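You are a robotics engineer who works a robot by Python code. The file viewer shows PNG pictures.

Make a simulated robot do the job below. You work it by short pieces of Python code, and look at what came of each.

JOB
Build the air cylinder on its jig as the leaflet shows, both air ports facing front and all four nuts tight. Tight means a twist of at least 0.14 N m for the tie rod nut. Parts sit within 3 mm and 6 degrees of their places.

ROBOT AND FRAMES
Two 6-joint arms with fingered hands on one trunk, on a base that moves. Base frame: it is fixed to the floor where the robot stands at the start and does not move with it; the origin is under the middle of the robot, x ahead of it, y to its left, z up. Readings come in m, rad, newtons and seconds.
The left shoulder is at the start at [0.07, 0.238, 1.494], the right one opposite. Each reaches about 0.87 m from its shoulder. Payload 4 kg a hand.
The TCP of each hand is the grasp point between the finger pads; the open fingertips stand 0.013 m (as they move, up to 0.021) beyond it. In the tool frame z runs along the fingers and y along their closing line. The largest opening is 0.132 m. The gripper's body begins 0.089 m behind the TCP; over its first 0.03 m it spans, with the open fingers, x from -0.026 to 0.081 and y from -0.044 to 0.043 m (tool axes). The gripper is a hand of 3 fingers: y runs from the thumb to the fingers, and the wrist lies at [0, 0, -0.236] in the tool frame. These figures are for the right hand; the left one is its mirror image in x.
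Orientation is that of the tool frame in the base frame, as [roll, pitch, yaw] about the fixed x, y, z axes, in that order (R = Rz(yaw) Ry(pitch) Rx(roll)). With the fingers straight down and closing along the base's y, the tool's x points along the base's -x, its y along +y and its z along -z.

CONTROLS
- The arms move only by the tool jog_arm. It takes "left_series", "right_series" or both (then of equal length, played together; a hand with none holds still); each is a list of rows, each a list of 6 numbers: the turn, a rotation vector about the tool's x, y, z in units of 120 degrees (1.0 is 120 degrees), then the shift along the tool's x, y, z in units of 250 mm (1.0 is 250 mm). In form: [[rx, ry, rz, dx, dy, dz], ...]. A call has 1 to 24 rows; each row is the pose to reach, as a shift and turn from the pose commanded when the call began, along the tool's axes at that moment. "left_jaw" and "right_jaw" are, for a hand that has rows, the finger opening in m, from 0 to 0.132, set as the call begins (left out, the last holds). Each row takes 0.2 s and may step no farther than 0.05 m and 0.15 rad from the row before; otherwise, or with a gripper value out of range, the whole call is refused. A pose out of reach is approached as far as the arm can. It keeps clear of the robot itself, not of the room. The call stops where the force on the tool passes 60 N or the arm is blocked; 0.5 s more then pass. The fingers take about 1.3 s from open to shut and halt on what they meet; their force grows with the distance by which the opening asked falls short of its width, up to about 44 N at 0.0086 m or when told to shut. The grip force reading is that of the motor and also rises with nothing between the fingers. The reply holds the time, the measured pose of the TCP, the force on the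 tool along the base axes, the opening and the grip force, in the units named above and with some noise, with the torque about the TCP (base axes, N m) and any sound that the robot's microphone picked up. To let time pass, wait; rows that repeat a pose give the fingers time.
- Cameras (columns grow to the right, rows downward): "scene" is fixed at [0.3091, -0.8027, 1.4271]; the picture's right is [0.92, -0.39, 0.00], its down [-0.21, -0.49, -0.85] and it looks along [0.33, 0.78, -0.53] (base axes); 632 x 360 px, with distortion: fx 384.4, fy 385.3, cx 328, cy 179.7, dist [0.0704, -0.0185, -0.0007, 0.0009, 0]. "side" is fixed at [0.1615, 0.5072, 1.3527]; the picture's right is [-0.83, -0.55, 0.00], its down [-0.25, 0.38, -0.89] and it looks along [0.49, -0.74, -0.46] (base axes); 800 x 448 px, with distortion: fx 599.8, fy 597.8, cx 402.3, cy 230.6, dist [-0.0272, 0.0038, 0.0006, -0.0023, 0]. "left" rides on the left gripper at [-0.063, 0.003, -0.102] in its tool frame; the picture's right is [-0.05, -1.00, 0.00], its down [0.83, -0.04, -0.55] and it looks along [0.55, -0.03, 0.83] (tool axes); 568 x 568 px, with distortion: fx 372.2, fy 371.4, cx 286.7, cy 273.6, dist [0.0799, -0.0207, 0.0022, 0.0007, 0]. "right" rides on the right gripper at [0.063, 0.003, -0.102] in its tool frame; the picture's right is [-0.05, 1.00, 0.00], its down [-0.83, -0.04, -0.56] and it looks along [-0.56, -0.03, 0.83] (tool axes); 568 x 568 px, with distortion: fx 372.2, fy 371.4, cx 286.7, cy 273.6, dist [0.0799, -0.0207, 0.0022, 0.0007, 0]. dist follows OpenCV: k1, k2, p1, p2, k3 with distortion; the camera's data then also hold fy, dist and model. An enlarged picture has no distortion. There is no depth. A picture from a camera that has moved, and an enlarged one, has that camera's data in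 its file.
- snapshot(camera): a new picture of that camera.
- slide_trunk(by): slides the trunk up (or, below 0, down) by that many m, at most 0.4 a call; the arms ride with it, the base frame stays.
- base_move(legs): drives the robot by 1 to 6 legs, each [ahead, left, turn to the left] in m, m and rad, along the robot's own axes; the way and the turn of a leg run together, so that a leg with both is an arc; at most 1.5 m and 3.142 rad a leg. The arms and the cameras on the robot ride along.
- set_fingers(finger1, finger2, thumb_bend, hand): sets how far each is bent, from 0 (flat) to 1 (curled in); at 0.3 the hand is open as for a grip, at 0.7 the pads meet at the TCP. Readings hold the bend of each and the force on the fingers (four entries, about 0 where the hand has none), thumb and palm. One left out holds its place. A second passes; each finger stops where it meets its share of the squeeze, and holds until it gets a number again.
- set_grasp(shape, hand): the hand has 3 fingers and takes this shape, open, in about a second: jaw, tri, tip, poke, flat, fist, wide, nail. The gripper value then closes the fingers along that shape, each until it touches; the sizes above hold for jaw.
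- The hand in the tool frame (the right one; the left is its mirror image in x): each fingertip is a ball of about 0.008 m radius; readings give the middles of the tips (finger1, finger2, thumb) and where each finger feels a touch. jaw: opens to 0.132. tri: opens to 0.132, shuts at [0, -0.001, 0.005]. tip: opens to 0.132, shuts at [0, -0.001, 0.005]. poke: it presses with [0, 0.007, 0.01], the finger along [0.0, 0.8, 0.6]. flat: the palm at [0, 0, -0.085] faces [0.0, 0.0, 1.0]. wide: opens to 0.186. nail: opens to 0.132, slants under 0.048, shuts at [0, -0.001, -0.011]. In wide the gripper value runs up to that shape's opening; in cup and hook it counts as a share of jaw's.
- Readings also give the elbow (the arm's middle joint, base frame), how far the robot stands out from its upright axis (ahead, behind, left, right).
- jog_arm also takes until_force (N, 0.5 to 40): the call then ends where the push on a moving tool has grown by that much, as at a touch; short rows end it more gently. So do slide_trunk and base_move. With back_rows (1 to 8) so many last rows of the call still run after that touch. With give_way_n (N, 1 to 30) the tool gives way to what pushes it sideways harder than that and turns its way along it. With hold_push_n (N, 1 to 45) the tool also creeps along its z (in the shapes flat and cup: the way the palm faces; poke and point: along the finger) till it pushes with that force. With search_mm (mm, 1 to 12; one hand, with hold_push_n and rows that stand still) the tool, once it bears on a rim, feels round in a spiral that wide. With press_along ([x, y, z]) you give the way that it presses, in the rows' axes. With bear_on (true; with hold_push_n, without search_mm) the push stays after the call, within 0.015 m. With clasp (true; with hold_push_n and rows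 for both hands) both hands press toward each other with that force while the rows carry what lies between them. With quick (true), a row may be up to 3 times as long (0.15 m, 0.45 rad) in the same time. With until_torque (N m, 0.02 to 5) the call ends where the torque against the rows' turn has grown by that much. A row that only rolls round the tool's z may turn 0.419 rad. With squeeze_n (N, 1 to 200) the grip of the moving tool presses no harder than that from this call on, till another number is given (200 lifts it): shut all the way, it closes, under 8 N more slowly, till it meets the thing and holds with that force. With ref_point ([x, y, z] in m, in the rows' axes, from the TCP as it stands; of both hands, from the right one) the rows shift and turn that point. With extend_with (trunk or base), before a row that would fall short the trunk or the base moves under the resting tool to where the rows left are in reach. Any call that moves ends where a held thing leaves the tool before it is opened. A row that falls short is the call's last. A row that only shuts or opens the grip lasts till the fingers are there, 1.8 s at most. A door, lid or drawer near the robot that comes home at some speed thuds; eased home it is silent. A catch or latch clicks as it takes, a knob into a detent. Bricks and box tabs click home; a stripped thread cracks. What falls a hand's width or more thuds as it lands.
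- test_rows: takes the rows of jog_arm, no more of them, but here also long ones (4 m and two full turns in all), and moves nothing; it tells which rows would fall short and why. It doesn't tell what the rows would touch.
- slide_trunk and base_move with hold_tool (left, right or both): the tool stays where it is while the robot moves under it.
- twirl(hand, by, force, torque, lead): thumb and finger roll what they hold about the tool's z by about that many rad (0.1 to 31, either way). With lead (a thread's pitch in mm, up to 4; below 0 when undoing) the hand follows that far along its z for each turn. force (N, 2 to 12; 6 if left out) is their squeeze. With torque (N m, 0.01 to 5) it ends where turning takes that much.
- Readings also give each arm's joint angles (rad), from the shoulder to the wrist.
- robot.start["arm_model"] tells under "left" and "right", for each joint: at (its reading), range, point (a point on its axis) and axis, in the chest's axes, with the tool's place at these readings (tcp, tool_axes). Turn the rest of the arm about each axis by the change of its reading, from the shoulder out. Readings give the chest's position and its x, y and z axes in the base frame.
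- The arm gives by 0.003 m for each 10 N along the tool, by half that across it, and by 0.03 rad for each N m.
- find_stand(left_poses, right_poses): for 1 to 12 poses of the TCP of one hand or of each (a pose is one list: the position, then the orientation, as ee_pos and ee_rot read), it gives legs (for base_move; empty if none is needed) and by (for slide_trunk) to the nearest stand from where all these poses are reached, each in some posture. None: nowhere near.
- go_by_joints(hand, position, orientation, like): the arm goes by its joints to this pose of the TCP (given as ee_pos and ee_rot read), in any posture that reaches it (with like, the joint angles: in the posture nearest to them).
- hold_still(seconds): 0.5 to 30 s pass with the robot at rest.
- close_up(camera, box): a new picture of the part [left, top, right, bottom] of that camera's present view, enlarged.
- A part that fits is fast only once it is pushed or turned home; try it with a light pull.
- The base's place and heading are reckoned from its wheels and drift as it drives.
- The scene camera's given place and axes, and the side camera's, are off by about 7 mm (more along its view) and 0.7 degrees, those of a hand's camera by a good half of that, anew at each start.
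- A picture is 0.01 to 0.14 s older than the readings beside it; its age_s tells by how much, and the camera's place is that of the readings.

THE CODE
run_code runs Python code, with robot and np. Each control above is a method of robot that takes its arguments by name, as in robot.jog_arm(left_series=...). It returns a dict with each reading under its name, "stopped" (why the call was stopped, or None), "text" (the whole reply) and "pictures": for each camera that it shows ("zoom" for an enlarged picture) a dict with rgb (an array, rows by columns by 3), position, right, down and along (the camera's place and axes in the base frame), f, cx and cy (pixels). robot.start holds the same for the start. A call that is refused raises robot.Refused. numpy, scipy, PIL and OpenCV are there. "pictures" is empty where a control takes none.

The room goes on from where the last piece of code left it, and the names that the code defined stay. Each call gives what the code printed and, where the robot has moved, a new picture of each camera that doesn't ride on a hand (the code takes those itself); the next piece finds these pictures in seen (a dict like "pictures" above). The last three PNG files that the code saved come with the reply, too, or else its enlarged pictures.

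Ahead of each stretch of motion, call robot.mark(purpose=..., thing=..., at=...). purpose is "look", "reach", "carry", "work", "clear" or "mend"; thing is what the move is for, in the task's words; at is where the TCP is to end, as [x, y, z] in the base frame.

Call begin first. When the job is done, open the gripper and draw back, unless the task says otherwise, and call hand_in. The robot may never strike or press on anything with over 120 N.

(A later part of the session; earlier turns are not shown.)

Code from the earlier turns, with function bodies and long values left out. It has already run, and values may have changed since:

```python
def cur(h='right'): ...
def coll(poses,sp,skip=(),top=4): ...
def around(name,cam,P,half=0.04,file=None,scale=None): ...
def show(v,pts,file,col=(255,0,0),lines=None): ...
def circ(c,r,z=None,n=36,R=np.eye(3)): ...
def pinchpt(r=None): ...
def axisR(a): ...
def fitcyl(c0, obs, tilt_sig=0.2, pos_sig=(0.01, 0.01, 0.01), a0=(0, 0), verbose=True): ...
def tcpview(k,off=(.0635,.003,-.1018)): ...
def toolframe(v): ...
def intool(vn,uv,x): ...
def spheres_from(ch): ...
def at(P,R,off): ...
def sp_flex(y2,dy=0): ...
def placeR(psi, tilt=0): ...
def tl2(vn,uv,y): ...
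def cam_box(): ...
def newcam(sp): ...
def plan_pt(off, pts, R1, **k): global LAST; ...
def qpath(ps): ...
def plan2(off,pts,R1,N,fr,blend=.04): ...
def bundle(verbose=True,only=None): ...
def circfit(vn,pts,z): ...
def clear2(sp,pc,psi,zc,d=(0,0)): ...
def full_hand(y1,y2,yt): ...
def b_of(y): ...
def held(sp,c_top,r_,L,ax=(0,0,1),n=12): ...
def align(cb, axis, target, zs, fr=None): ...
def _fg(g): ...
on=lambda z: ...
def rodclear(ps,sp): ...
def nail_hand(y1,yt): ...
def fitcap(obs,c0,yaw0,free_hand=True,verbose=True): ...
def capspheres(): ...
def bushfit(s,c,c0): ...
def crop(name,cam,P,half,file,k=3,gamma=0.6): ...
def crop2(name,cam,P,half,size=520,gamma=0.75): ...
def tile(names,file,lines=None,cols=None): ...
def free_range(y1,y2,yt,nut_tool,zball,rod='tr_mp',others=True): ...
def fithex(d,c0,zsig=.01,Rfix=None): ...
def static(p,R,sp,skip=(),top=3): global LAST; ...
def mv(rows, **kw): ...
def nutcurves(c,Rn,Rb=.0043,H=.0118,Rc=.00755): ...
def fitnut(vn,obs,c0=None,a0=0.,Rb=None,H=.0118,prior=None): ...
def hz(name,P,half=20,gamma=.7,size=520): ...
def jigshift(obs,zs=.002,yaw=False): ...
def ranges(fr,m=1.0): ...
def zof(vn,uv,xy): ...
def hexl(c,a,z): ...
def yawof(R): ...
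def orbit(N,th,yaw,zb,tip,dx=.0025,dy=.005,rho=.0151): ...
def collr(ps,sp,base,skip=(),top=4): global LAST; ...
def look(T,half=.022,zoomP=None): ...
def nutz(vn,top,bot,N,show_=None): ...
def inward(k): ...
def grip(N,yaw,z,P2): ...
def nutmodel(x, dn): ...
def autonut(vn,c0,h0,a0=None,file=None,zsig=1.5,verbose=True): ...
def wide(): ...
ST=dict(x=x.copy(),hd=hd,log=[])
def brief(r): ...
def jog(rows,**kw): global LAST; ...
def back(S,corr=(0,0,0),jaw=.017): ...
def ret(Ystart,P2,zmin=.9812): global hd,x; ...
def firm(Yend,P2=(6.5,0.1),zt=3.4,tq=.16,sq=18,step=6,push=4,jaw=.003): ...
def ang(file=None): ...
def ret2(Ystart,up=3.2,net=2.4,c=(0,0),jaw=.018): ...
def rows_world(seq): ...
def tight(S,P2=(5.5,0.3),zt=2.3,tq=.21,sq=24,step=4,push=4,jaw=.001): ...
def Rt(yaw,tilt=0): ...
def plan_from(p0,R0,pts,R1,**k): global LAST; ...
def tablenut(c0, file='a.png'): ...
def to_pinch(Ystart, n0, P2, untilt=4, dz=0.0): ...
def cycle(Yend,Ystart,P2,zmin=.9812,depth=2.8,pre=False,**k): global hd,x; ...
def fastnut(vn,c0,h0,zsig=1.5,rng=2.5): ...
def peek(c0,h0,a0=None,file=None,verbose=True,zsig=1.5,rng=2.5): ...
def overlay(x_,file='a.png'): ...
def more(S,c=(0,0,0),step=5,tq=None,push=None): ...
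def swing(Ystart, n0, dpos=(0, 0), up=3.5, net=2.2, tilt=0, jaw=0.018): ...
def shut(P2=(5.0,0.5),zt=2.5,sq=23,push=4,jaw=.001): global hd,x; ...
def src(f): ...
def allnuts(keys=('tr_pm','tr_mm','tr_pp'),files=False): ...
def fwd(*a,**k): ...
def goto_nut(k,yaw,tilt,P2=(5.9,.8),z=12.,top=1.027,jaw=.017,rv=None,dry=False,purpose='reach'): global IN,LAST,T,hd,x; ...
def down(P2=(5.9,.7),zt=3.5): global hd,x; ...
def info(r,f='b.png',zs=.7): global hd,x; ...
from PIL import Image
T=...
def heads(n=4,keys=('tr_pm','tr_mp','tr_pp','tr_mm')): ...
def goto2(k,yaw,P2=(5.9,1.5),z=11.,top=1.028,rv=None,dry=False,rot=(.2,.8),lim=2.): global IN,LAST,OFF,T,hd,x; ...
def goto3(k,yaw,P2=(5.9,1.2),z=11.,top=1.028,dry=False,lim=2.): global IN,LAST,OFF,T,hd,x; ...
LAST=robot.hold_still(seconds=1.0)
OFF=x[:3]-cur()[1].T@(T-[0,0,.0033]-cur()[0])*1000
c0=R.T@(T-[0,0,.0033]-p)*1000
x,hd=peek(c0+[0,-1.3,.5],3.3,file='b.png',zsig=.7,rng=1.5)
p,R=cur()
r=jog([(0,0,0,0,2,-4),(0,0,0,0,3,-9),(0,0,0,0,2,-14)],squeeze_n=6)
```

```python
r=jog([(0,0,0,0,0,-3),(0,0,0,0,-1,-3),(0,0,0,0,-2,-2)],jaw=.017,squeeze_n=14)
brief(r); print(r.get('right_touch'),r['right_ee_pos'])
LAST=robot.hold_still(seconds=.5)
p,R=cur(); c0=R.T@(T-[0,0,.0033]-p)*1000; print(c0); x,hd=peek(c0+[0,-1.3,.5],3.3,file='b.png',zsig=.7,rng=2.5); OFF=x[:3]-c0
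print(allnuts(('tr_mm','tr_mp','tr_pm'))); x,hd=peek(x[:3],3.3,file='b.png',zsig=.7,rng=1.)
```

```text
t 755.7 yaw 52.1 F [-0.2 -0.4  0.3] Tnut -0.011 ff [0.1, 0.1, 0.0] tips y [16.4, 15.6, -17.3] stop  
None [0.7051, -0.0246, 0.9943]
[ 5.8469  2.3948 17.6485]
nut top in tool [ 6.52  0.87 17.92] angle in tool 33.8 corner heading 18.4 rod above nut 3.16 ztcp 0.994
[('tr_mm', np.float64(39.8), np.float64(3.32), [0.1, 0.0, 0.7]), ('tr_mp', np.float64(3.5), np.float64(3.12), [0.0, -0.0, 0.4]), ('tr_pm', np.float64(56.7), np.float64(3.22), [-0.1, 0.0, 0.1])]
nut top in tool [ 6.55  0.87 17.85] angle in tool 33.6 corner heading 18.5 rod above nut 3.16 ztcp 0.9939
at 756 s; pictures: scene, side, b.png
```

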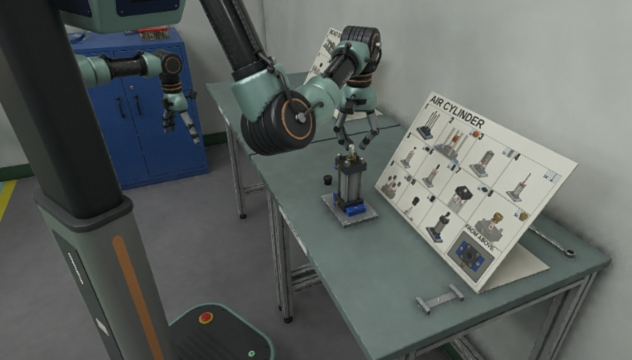

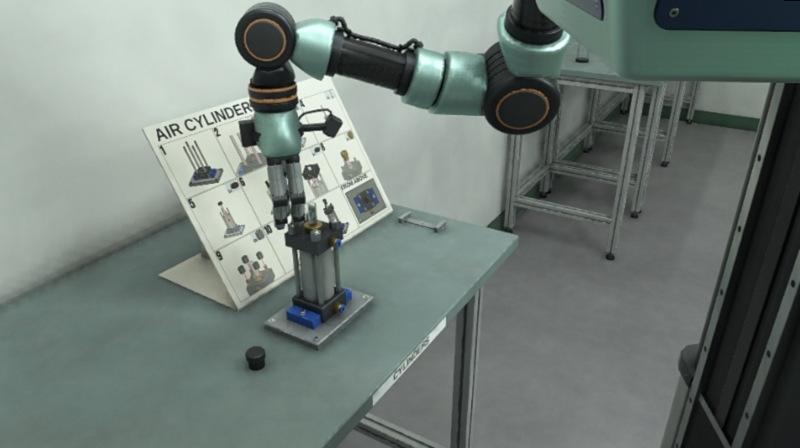

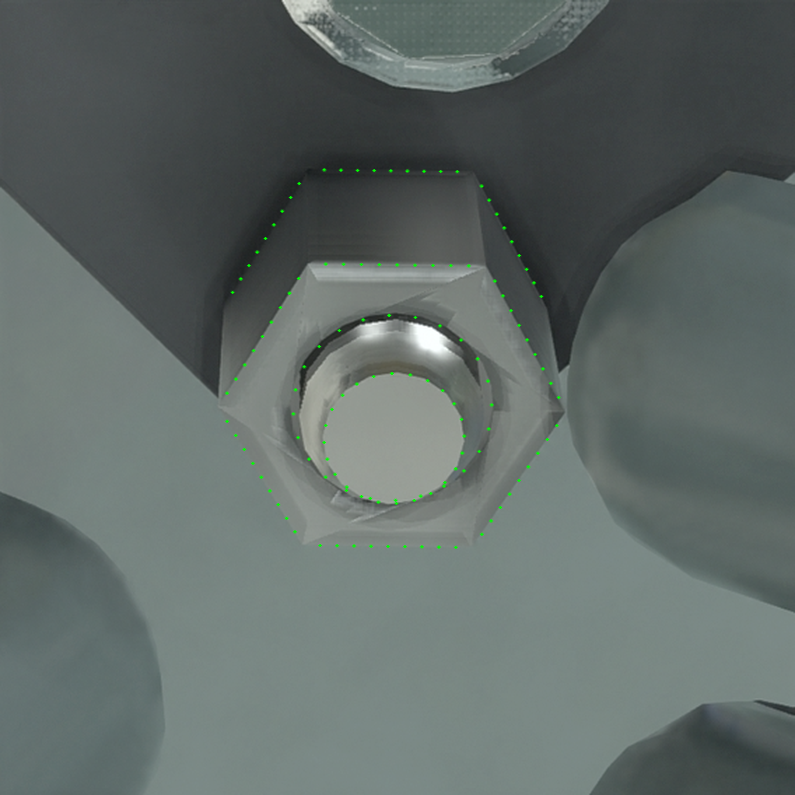

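```python
robot.mark(purpose='mend',thing='tie rod nut',at=[float(T[0]),float(T[1]),0.98])
down(P2=(5.8,0.3),zt=4.0)
r=jog([(0,0,0,x[0]-5.8,x[1]-.3,0)]*4,jaw=.005,squeeze_n=12)
x[:2]=[5.8,.3]; ST['ref']=[.0058,.0005,.005]; info(r,zs=.6); print(r['right_opening'])
```

```text
t 757.2 yaw 52.2 F [ 0.8 -0.5 -0.2] Tnut 0.013 ff [0.0, 0.1, 0.1] tips y [16.4, 15.6, -17.3] stop  
nut top in tool [5.59 0.68 4.53] angle in tool 33.7 corner heading 18.3 rod above nut 3.14 ztcp 0.9806
  t 758.9 yaw 52.1 F [ 1.9 -0.3 -0.5] Tnut 0.011 ff [6.6, 0.1, 8.4] tips y [12.5, 2.8, -10.4] stop  
   touch [[0.0094, 0.007, 0.005], None, [0.0033, -0.0037, 0.0031]] T [0.0, 0.0, 0.02] gf 11.4 tips z [4.7, 0.5, 2.6]
nut top in tool [6.34 0.52 4.15] angle in tool 33.5 corner heading 18.5 rod above nut 3.4 ztcp 0.98
   by readings [5.3 2.1 4.4]
0.0069
at 759 s; pictures: scene, side, b.png
```

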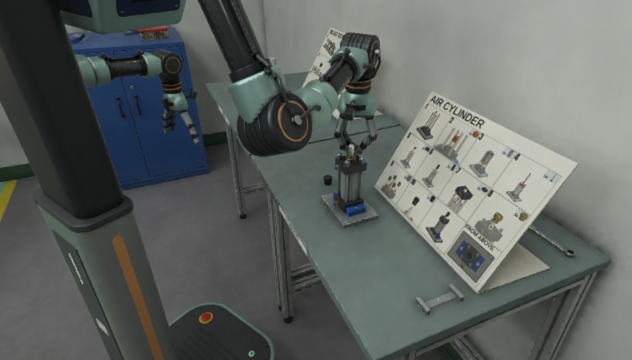

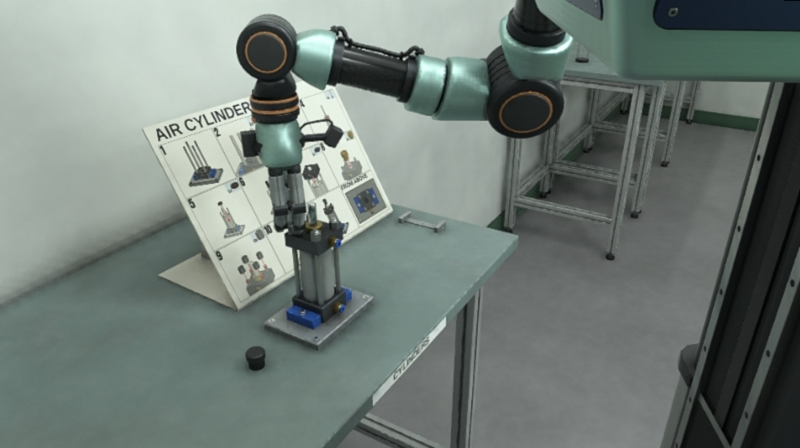

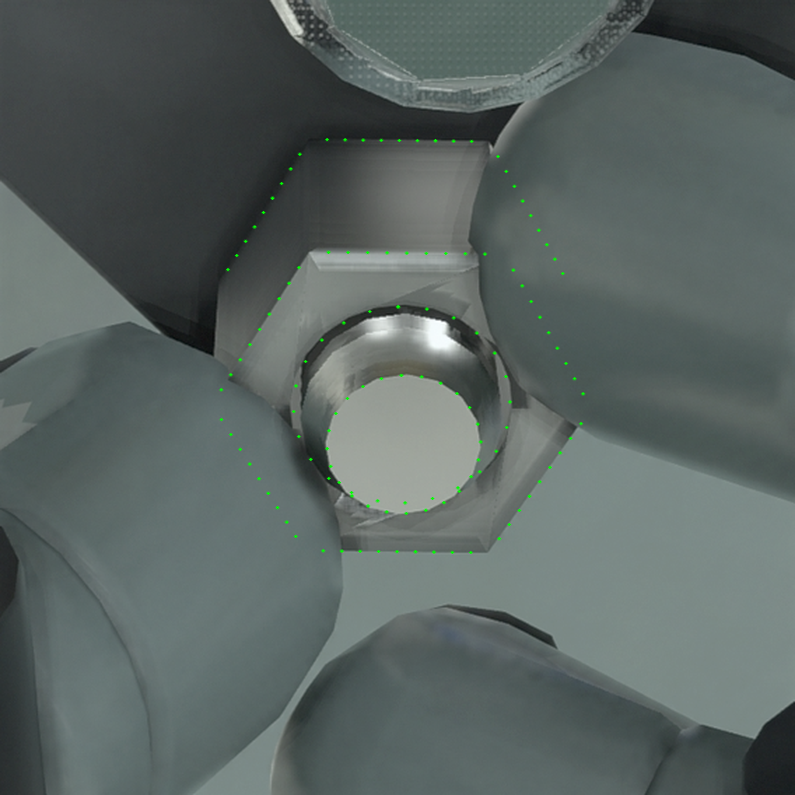

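```python
robot.mark(purpose='work',thing='tie rod nut',at=[float(v) for v in cur()[0]])
r=jog([(0,0,0,.2,.2,1.0)]*5,jaw=.001,squeeze_n=22,hold_push_n=4)
brief(r); print(r['right_ft_torque'],r.get('right_touch'),cur()[1].T@np.array(LAST['right_force']))
p,R=cur(); c0=R.T@(T-[0,0,.0033]-p)*1000; print(c0); x,hd=peek(c0+[.5,-1.5,0],3.3,file='b.png',zsig=.7,rng=1.5)
```

```text
t 760.1 yaw 52.1 F [ 4.6 -2.3  5.6] Tnut -0.059 ff [12.5, 0.0, 21.4] tips y [10.1, -5.2, -3.2] stop  
[-0.05, -0.05, -0.03] [[0.0094, 0.0082, 0.0059], None, [0.002, -0.0019, 0.0046]] [-0.9926 -5.0742 -5.5747]
[6.6076 2.7393 3.9238]
nut top in tool [6.69 2.14 3.7 ] angle in tool 33.2 corner heading 19.0 rod above nut 3.56 ztcp 0.9793
at 760 s; pictures: scene, side, b.png
```

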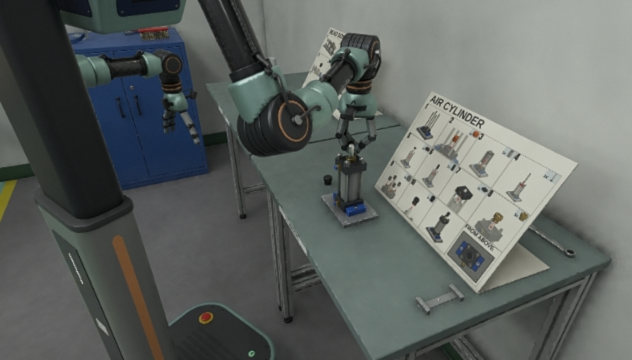

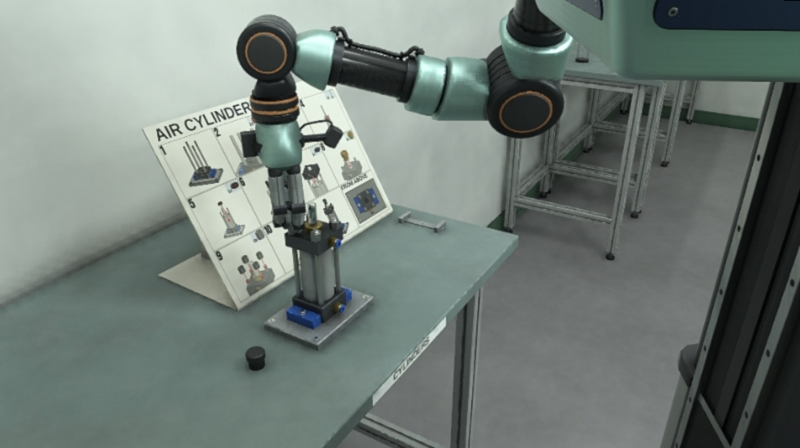

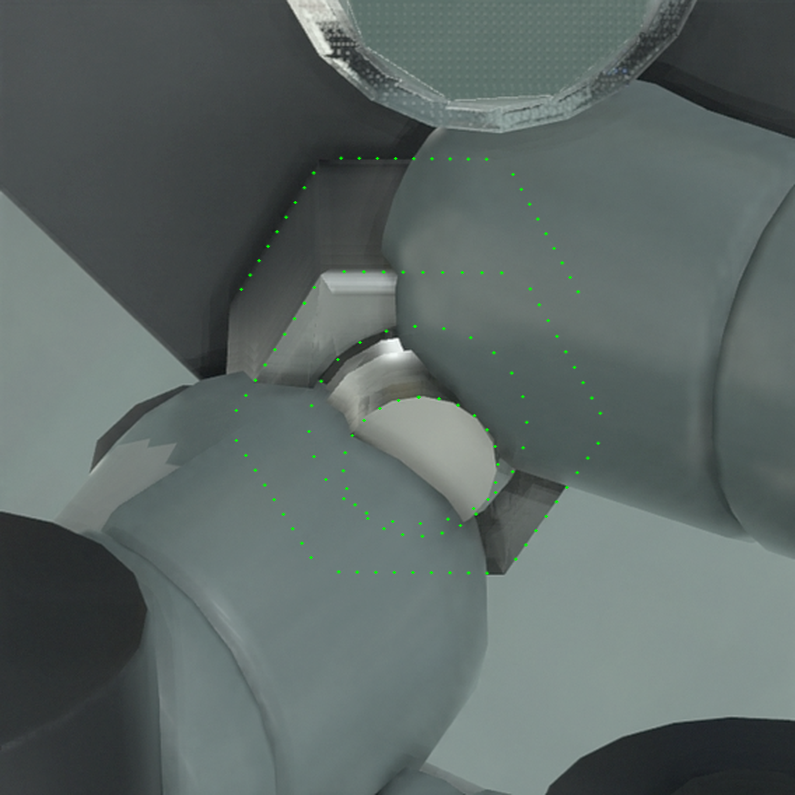

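```python
ST['ref']=[.007,.002,.005]
r=jog(rows_world([(a,0,(-.3*min(1,a/10),0,.2)) for a in (5,10,15)]),ref_point=ST['ref'],until_torque=.28)
brief(r); print(r['right_ft_torque'],r.get('right_touch'),cur()[1].T@np.array(LAST['right_force']))
p,R=cur(); c0=R.T@(T-[0,0,.0033]-p)*1000; print(c0); x,hd=peek(c0+[0,-1.,0],3.3,file='b.png',zsig=.7,rng=1.5)
```

```text
t 761.1 yaw 37.2 F [ 3.7 -4.7  8. ] Tnut 0.088 ff [19.3, 0.0, 25.1] tips y [10.1, -5.5, -3.2] stop  
[-0.09, -0.06, 0.13] [[0.0105, 0.0089, 0.0077], None, [0.0024, -0.0026, 0.007]] [-0.0856 -6.073  -7.9304]
[5.4098 4.3247 3.0856]
nut top in tool [6.8  2.4  3.69] angle in tool 25.0 corner heading 12.1 rod above nut 3.52 ztcp 0.9794
at 761 s; pictures: scene, side, b.png
```

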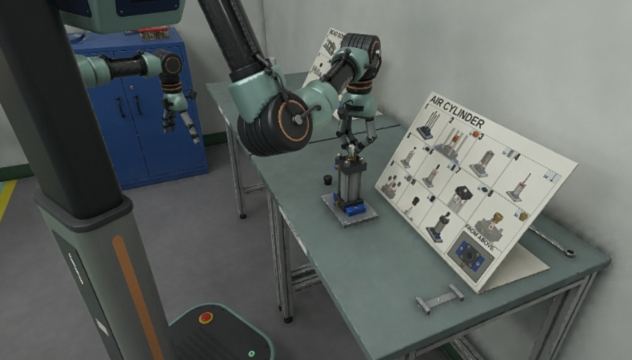

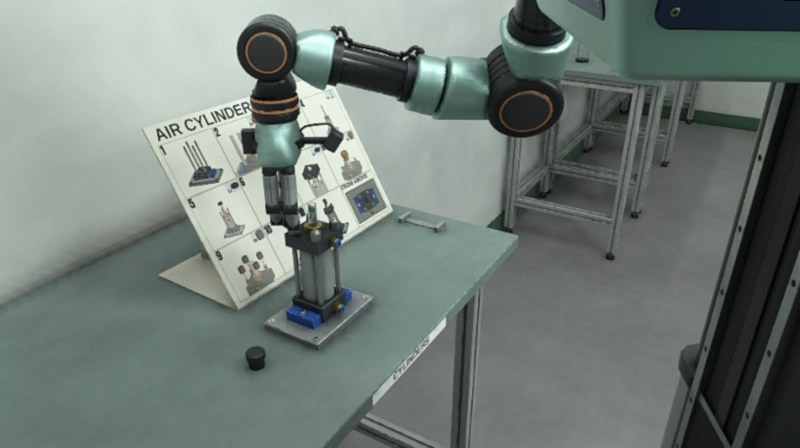

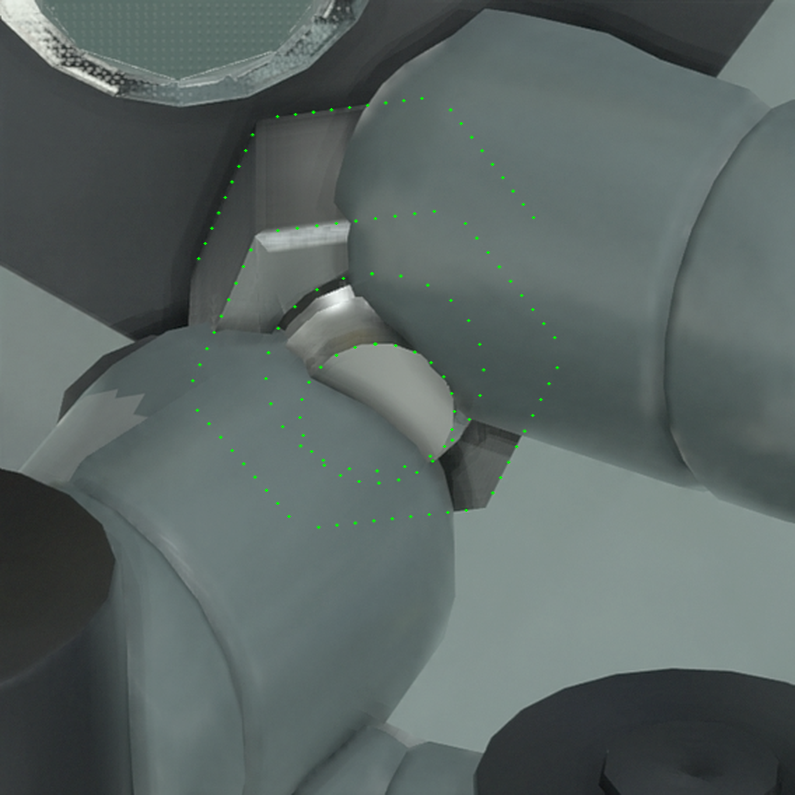

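```python
r=jog(rows_world([(a,0,(0,0,.1)) for a in (3,6,9)]),ref_point=ST['ref'],until_torque=.17)
brief(r); print(r['right_ft_torque'],r.get('right_touch'),cur()[1].T@np.array(LAST['right_force']))
x,hd=peek([6.8,2.8,3.8],3.3,file='b.png',zsig=.7,rng=1.5)
```

```text
t 762.1 yaw 28.7 F [ 3.9 -4.9  7.3] Tnut 0.209 ff [30.3, 0.1, 39.5] tips y [10.1, -5.5, -3.2] stop  
[-0.12, 0.0, 0.25] [[0.0084, 0.0091, 0.0106], None, [0.0035, -0.0034, 0.009]] [-1.049  -6.2414 -7.2426]
nut top in tool [6.41 2.63 3.88] angle in tool 20.0 corner heading 8.6 rod above nut 3.54 ztcp 0.9795
at 762 s; pictures: scene, side, b.png
```

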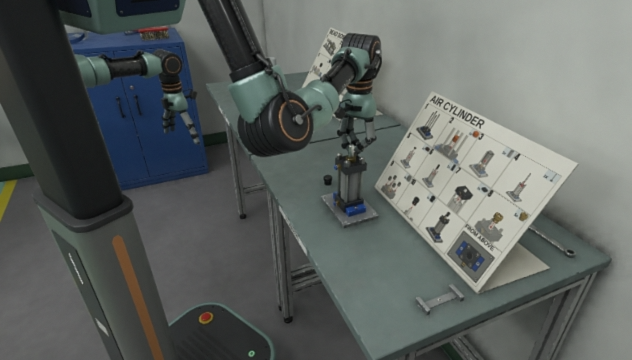

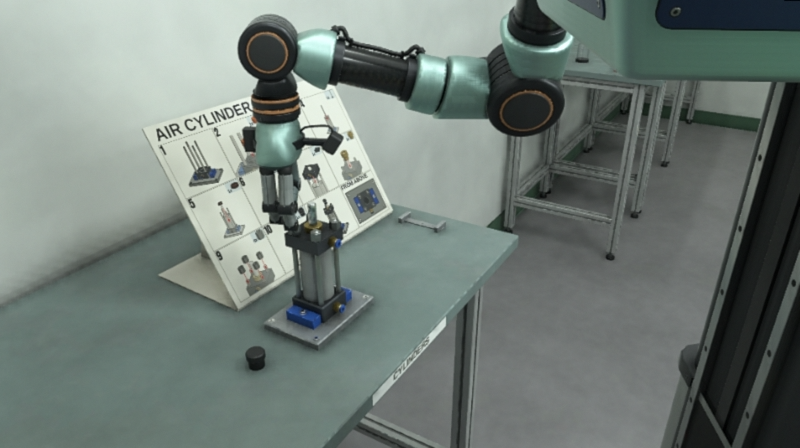

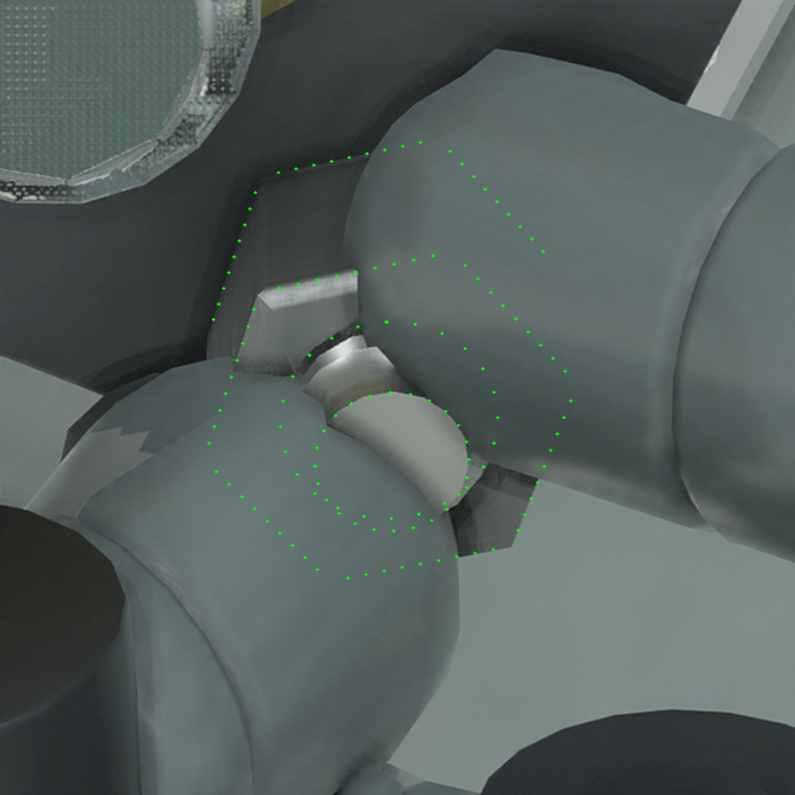

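```python
LAST=r=robot.hold_still(seconds=0.5)
brief(r); print(r['right_ft_torque'],r.get('right_touch'),cur()[1].T@np.array(LAST['right_force']))
x,hd=peek([6.5,2.7,3.8],3.3,zsig=.7,rng=1.)
OFF=x[:3]-cur()[1].T@(T-[0,0,.0033]-cur()[0])*1000; print(OFF); print(allnuts(('tr_mm','tr_mp','tr_pm'))); x,hd=peek(x[:3],3.3,file='b.png',zsig=.7,rng=1.)
```

```text
t 762.6 yaw 28.7 F [ 4.1 -4.3  7.6] Tnut 0.223 ff [29.1, 0.1, 38.5] tips y [10.1, -5.5, -3.2] stop  
[-0.13, 0.02, 0.26] [[0.0094, 0.0089, 0.0109], None, [0.0036, -0.0028, 0.0086]] [-1.5122 -5.8144 -7.5476]
nut top in tool [6.49 2.65 3.72] angle in tool 20.0 corner heading 8.7 rod above nut 3.54 ztcp 0.9794
[-0.5947 -1.325   0.1295]
[('tr_mm', np.float64(39.7), np.float64(3.48), [0.1, -0.2, 0.4]), ('tr_mp', np.float64(3.7), np.float64(3.3), [0.0, -0.2, 0.1]), ('tr_pm', np.float64(56.7), np.float64(3.56), [-0.1, 0.0, -0.1])]
nut top in tool [6.45 2.65 3.8 ] angle in tool 20.0 corner heading 8.7 rod above nut 3.56 ztcp 0.9794
at 763 s; pictures: scene, side, b.png
```

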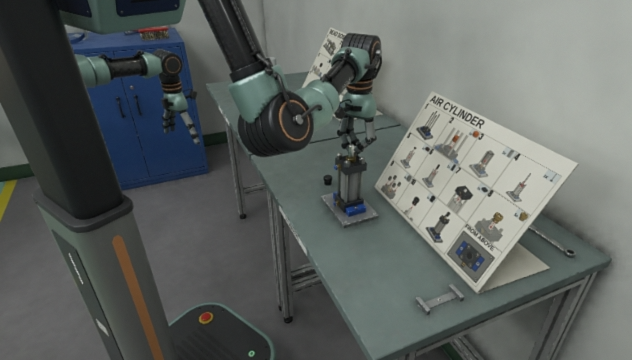

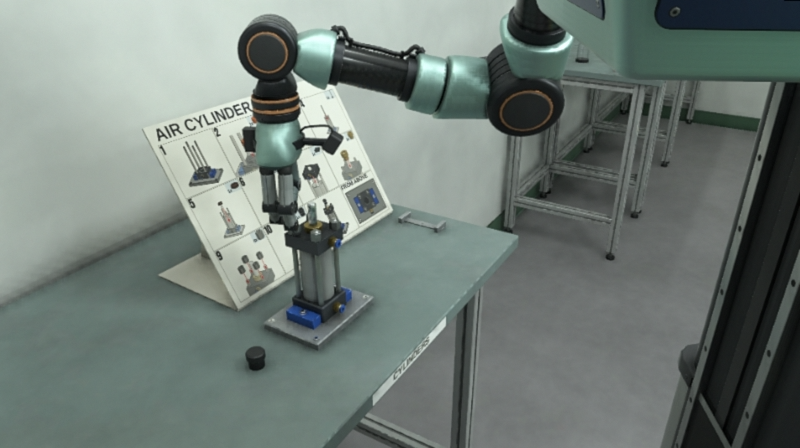

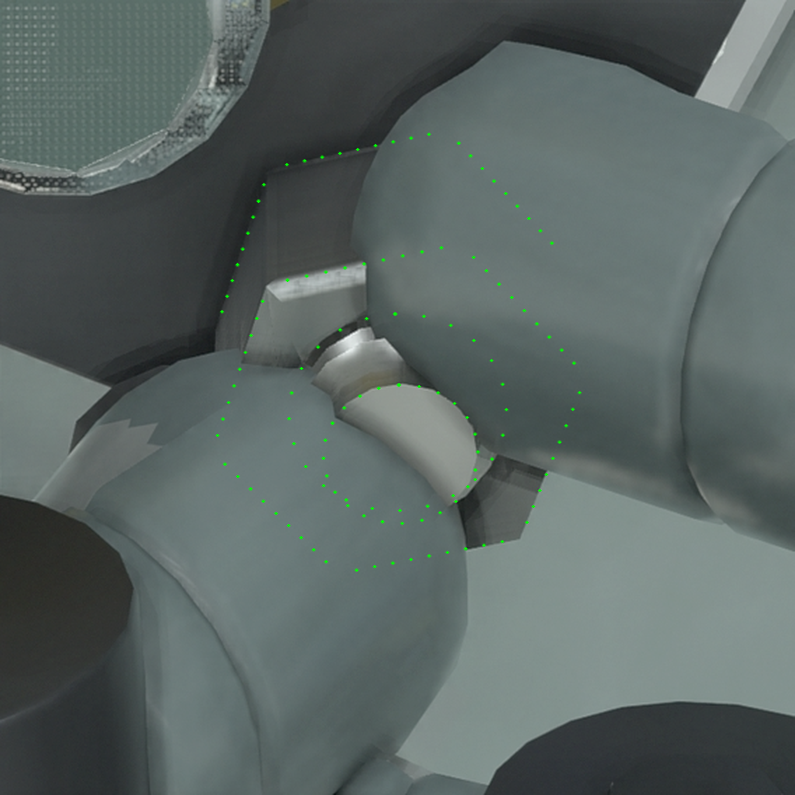

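```python
p,R=cur()
robot.mark(purpose='clear',thing='tie rod nut',at=[float(p[0]),float(p[1]),float(p[2]+.01)])
r=jog(rows_world([(-1,0,(0,.2,-.5)),(-2,0,(0,.4,-1.5)),(-3,0,(0,.5,-5)),(-4,0,(0,.5,-10))]),jaw=.017,squeeze_n=14,ref_point=ST['ref'])
brief(r); print(r.get('right_touch'))
p,R=cur(); c0=R.T@(T-[0,0,.0033]-p)*1000; print(c0); x,hd=peek(c0-[.3,1.3,0],3.3,file='a.png',zsig=.7,rng=3)
if max(r['right_finger forces'])<1: goto3('tr_mp',97,z=12)
```

```text
t 764.8 yaw 32.2 F [-0.3 -0.8 -0.3] Tnut 0.035 ff [0.0, 0.0, 0.0] tips y [16.4, 14.1, -18.6] stop  
None
[ 5.5259  1.6776 11.357 ]
nut top in tool [ 5.31 -1.03 10.76] angle in tool 25.4 corner heading 6.8 rod above nut 3.2 ztcp 0.9868
13
clearance [('nut_mp', (4.0, 'f1', 12)), ('tr_mp', (5.5, 'th', 12)), ('nut_pp', (5.9, 'f1', 0)), ('tr_pp', (6.6, 'f1', 0)), ('capJ', (11.9, 'f1', 12)), ('port', (14.6, 'f1', 12))]
q min [-0.18  0.41  0.    1.97  0.42 -1.98 -2.53  0.  ] max [-0.03  0.5   0.    2.17  0.53 -1.87 -1.39  0.  ] max step [0.02 0.03 0.   0.04 0.04 0.05 0.14 0.  ]
  t 767.9 yaw 96.7 F [-0.2  0.  -0.4] Tnut 0.011 ff [0.1, 0.0, 0.0] tips y [16.4, 16.1, -17.4] stop  
[ 6.1756  2.2766 11.5776]
nut top in tool [ 7.09 -0.54 12.18] angle in tool 32.6 corner heading 4.1 rod above nut 3.1 ztcp 0.9883
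at 768 s; pictures: scene, side, a.png, b.png
```

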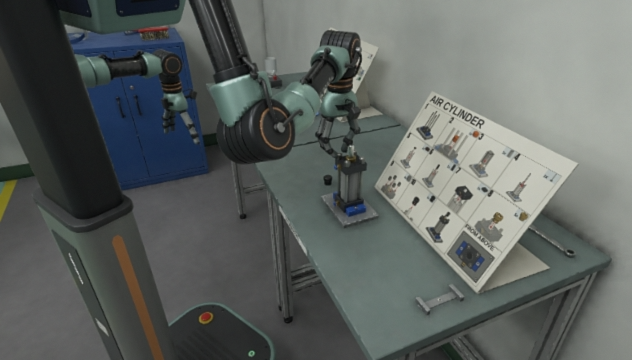

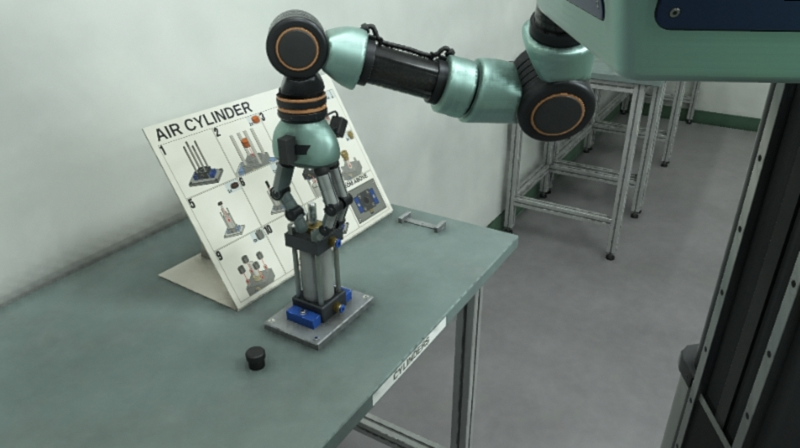

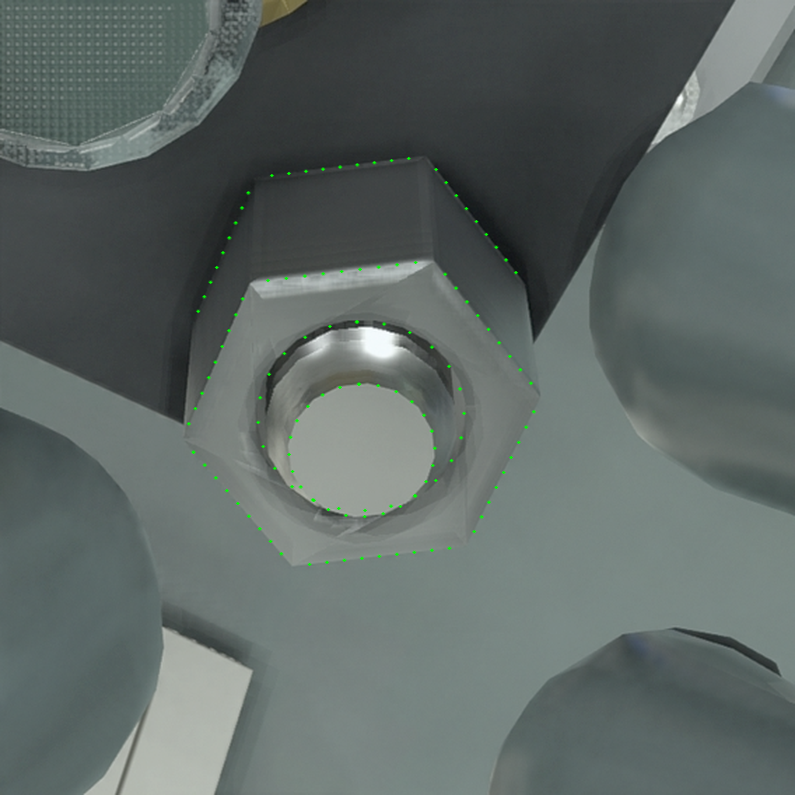

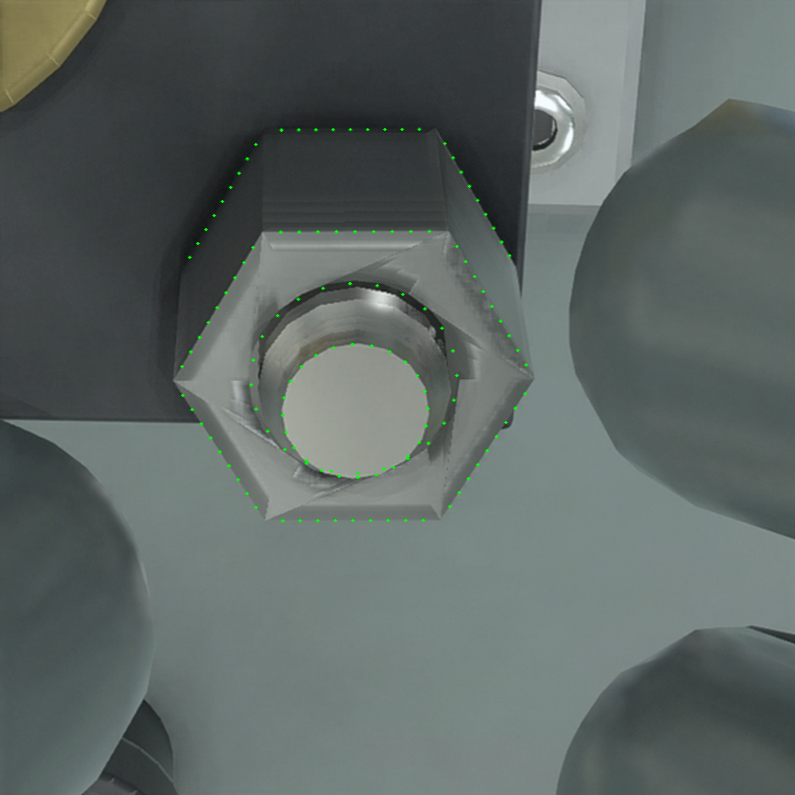

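```python
x[:3]=(x[:3]+np.array([6.5,.6,11.6]))/2
down(P2=(5.8,0.3),zt=4.2)
r=jog([(0,0,0,x[0]-5.8,x[1]-.3,0)]*4,jaw=.005,squeeze_n=12)
x[:2]=[5.8,.3]; ST['ref']=[.0058,.0005,.005]; info(r,zs=.6); print(r['right_opening'])
```

```text
t 768.8 yaw 96.7 F [-0.1  0.  -1. ] Tnut 0.001 ff [0.1, 0.0, 0.0] tips y [16.4, 16.1, -17.4] stop  
nut top in tool [6.32 0.46 4.95] angle in tool 32.5 corner heading 4.2 rod above nut 3.16 ztcp 0.981
  t 770.7 yaw 96.7 F [ 2.6  0.6 -0.4] Tnut -0.055 ff [5.8, 0.0, 8.5] tips y [12.3, 3.9, -9.8] stop  
   touch [[0.0094, 0.0071, 0.0045], None, [0.0036, -0.0034, 0.003]] T [0.0, 0.03, -0.04] gf 8.4 tips z [4.8, 2.2, 3.9]
nut top in tool [6.55 0.34 3.9 ] angle in tool 32.2 corner heading 4.4 rod above nut 3.34 ztcp 0.9798
   by readings [5.2 2.1 3.2]
0.0059
at 771 s; pictures: scene, side, b.png
```

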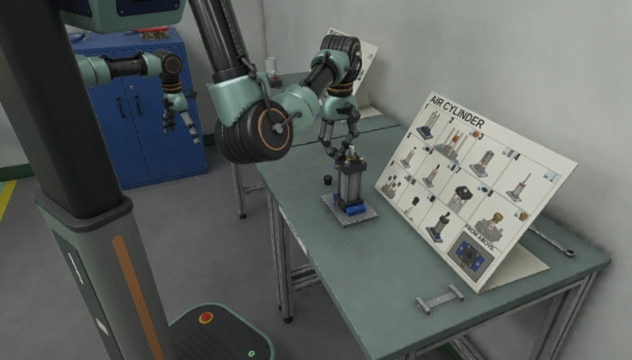

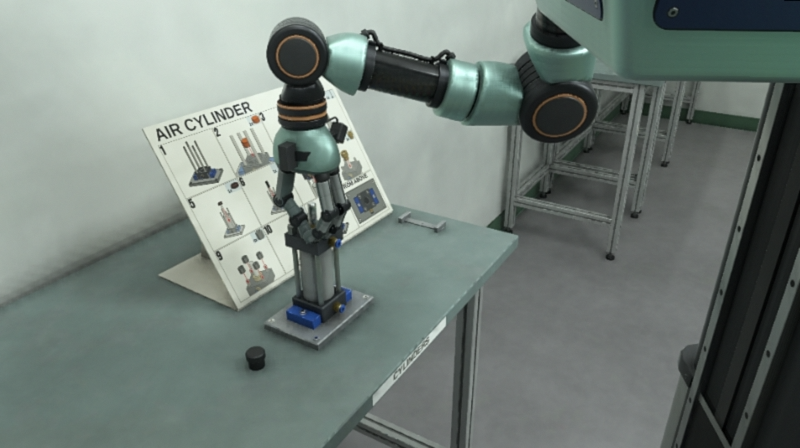

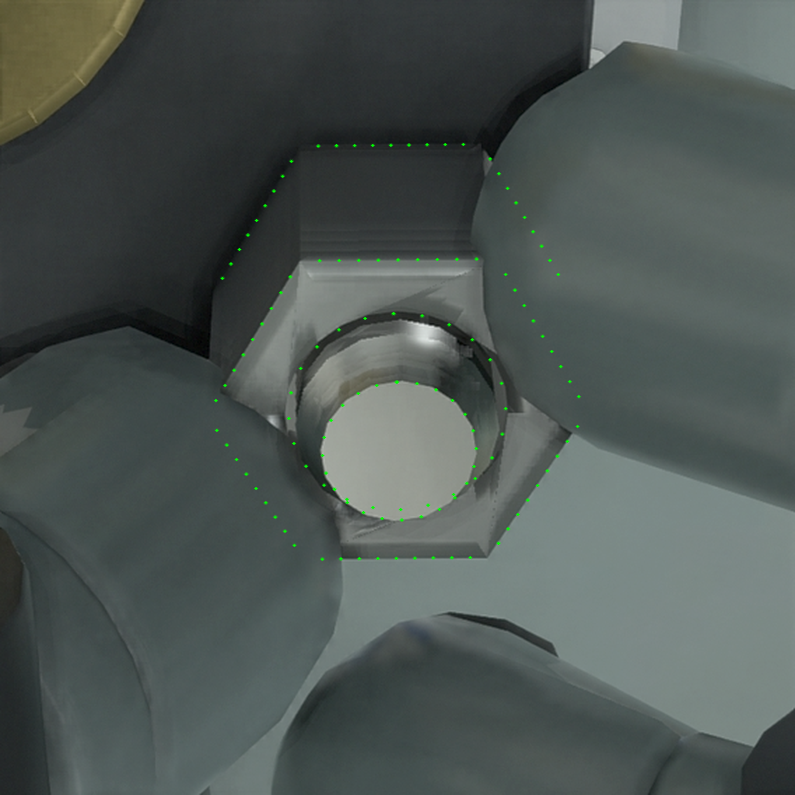

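```python
robot.mark(purpose='work',thing='tie rod nut',at=[float(v) for v in cur()[0]])
r=jog([(0,0,0,.3,.1,.7)]*5,jaw=.001,squeeze_n=22,hold_push_n=4)
brief(r); print(r['right_ft_torque'],r.get('right_touch'),cur()[1].T@np.array(LAST['right_force']))
x,hd=peek([6.8,2.2,3.7],3.3,file='a.png',zsig=.7,rng=1.5)
if 6.2<x[0]<7.8 and min(r['right_finger forces'][0],r['right_finger forces'][4])>8 and not r.get('heard'):
    ST['ref']=[.007,.002,.005]
    r=jog(rows_world([(a,0,(-.3*min(1,a/10),0,.2)) for a in (5,10,15)]),ref_point=ST['ref'],until_torque=.28)
    brief(r); print(r['right_ft_torque'],r.get('right_touch'),cur()[1].T@np.array(LAST['right_force']))
    x,hd=peek([6.8,2.8,3.8],3.3,file='b.png',zsig=.7,rng=1.5)
```

```text
t 772.5 yaw 96.7 F [5.8 2.6 4.3] Tnut 0.006 ff [12.8, 0.0, 20.6] tips y [9.5, -5.0, -2.9] stop  
[-0.01, -0.03, 0.04] [[0.0097, 0.0076, 0.0059], None, [0.0021, -0.0024, 0.0044]] [-1.9089 -6.0936 -4.2561]
nut top in tool [6.76 2.06 3.18] angle in tool 28.0 corner heading 8.7 rod above nut 3.38 ztcp 0.979
  t 773.5 yaw 82.1 F [5.3 0.8 4.2] Tnut 0.117 ff [20.8, 0.0, 25.0] tips y [9.5, -6.0, -2.9] stop  
[0.0, -0.07, 0.15] [[0.0091, 0.0083, 0.0088], None, [0.0032, -0.0029, 0.007]] [-1.5509 -5.16   -4.1641]
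nut top in tool [6.86 2.18 3.12] angle in tool 26.2 corner heading 55.8 rod above nut 3.36 ztcp 0.979
at 773 s; pictures: scene, side, a.png, b.png
```

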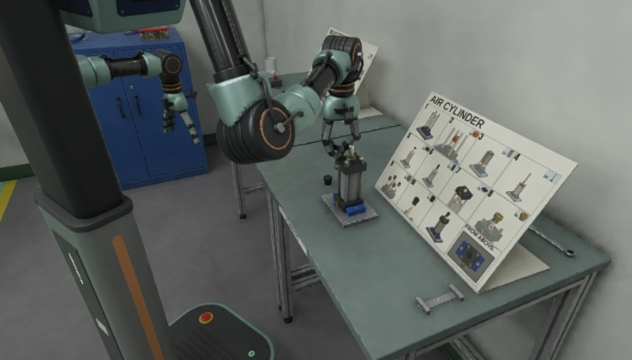

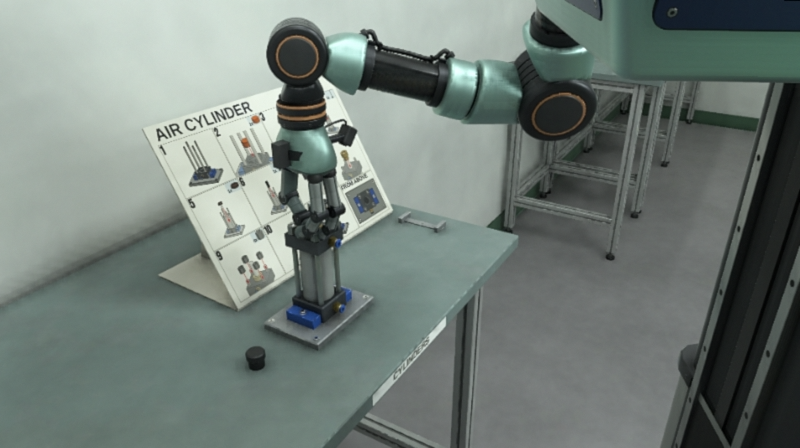

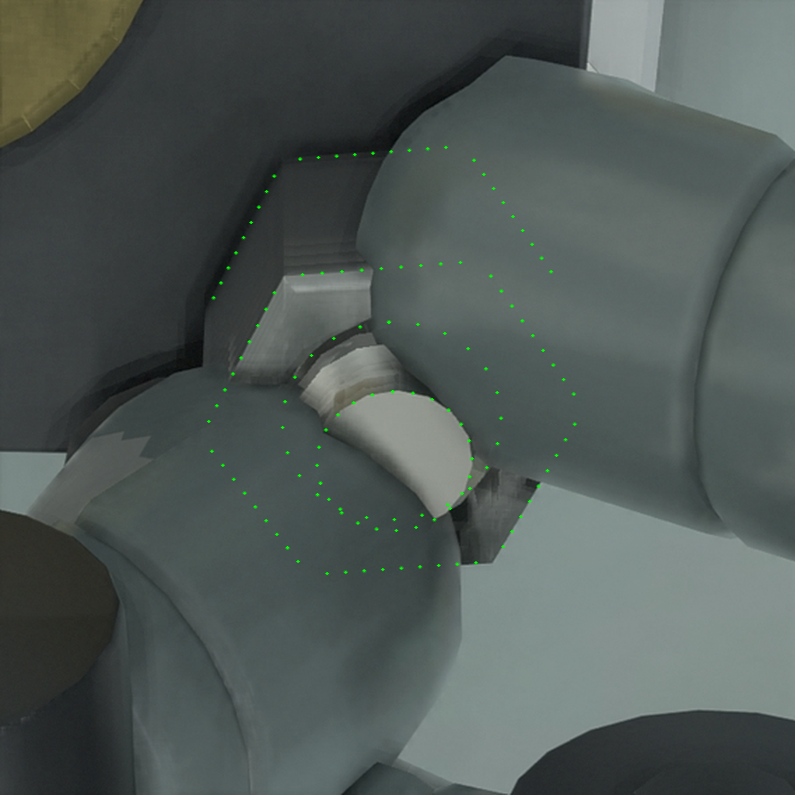

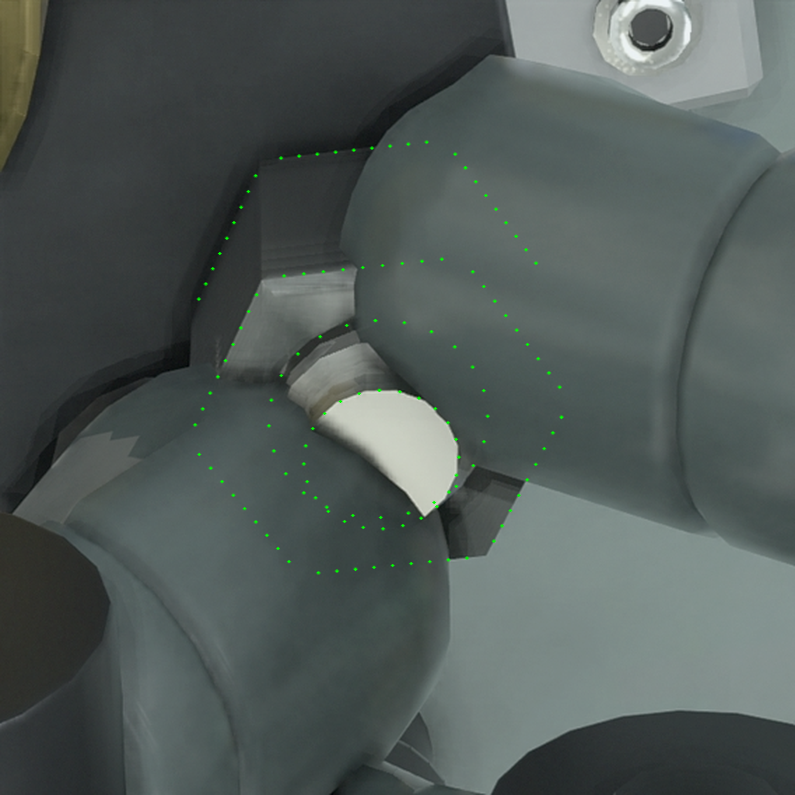

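```python
r=jog(rows_world([(a,0,(0,0,.1)) for a in (2.5,5,7.5)]),ref_point=ST['ref'],until_torque=.16)
brief(r); print(r['right_ft_torque'],r.get('right_touch'),cur()[1].T@np.array(LAST['right_force']),r['right_finger forces'])
x,hd=peek([6.8,2.5,3.5],3.3,file='b.png',zsig=.7,rng=1.5)
```

```text
t 774.4 yaw 74.8 F [4.6 1.7 4.6] Tnut 0.018 ff [13.9, 0.0, 21.1] tips y [9.5, -6.0, -2.9] stop  
[0.05, -0.08, 0.04] [[0.0099, 0.0092, 0.0063], None, [0.0024, -0.0021, 0.0062]] [-2.8646 -4.0283 -4.5581] [13.9, 0.0, 0.1, 0.0, 21.1, 0.0]
nut top in tool [6.82 2.31 3.05] angle in tool 25.2 corner heading 49.8 rod above nut 3.36 ztcp 0.9789
at 774 s; pictures: scene, side, b.png
```

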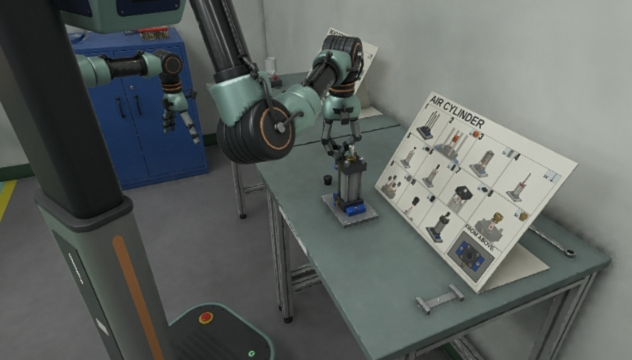

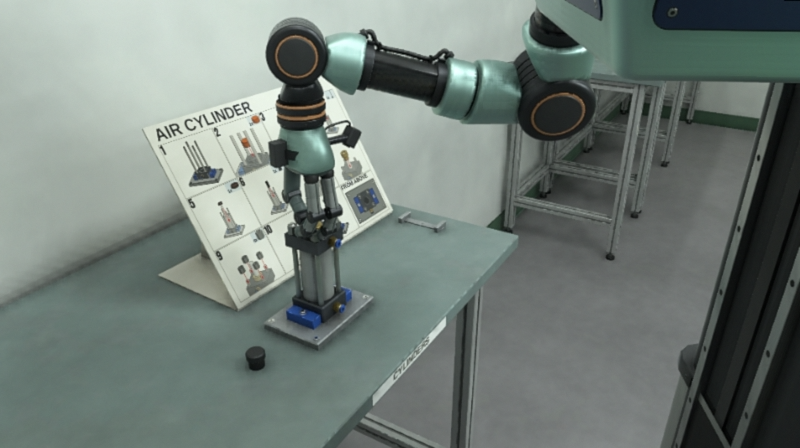

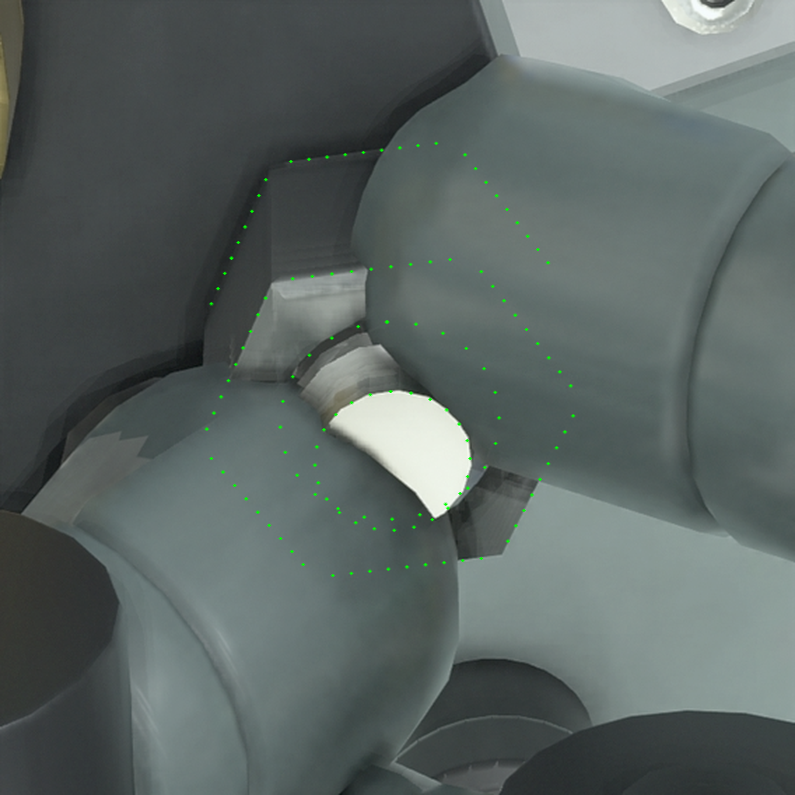

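```python
r=jog(rows_world([(a,0,(0,0,.1)) for a in (1,2,3)]),ref_point=ST['ref'],until_torque=.18)
brief(r); print(r['right_ft_torque'],r.get('right_touch'),cur()[1].T@np.array(LAST['right_force']),r['right_finger forces'])
x,hd=peek([6.8,2.4,3.2],3.3,file='b.png',zsig=.7,rng=1.5)
p,R=cur(); tp=np.array(LAST['right_fingertips'])[:,1]*1000; static(p,R,full_hand(*tp),skip=('nut_mp','tr_mp'),top=4)
r=robot.snapshot(camera='right'); Image.fromarray(r['pictures']['right']['rgb']).resize((1136,1136),Image.LANCZOS).save('r.png')
```

```text
t 775.5 yaw 71.8 F [6.3 0.3 4.6] Tnut 0.143 ff [21.0, 0.0, 26.6] tips y [9.5, -6.0, -3.7] stop  
[0.02, -0.11, 0.18] [[0.0088, 0.0084, 0.0079], None, [0.0037, -0.003, 0.007]] [-2.2606 -5.9201 -4.5588] [21.0, 0.0, 0.1, 0.1, 26.6, 0.1]
nut top in tool [6.91 2.3  3.13] angle in tool 22.7 corner heading 49.0 rod above nut 3.38 ztcp 0.9789
clearance [('capJ', (1.2, 'f1', 0)), ('prodJ', (2.8, 'th', 0)), ('port', (8.4, 'f1', 0)), ('bushJ', (9.7, 'th', 0))]
at 775 s; pictures: scene, side, b.png, r.png
```

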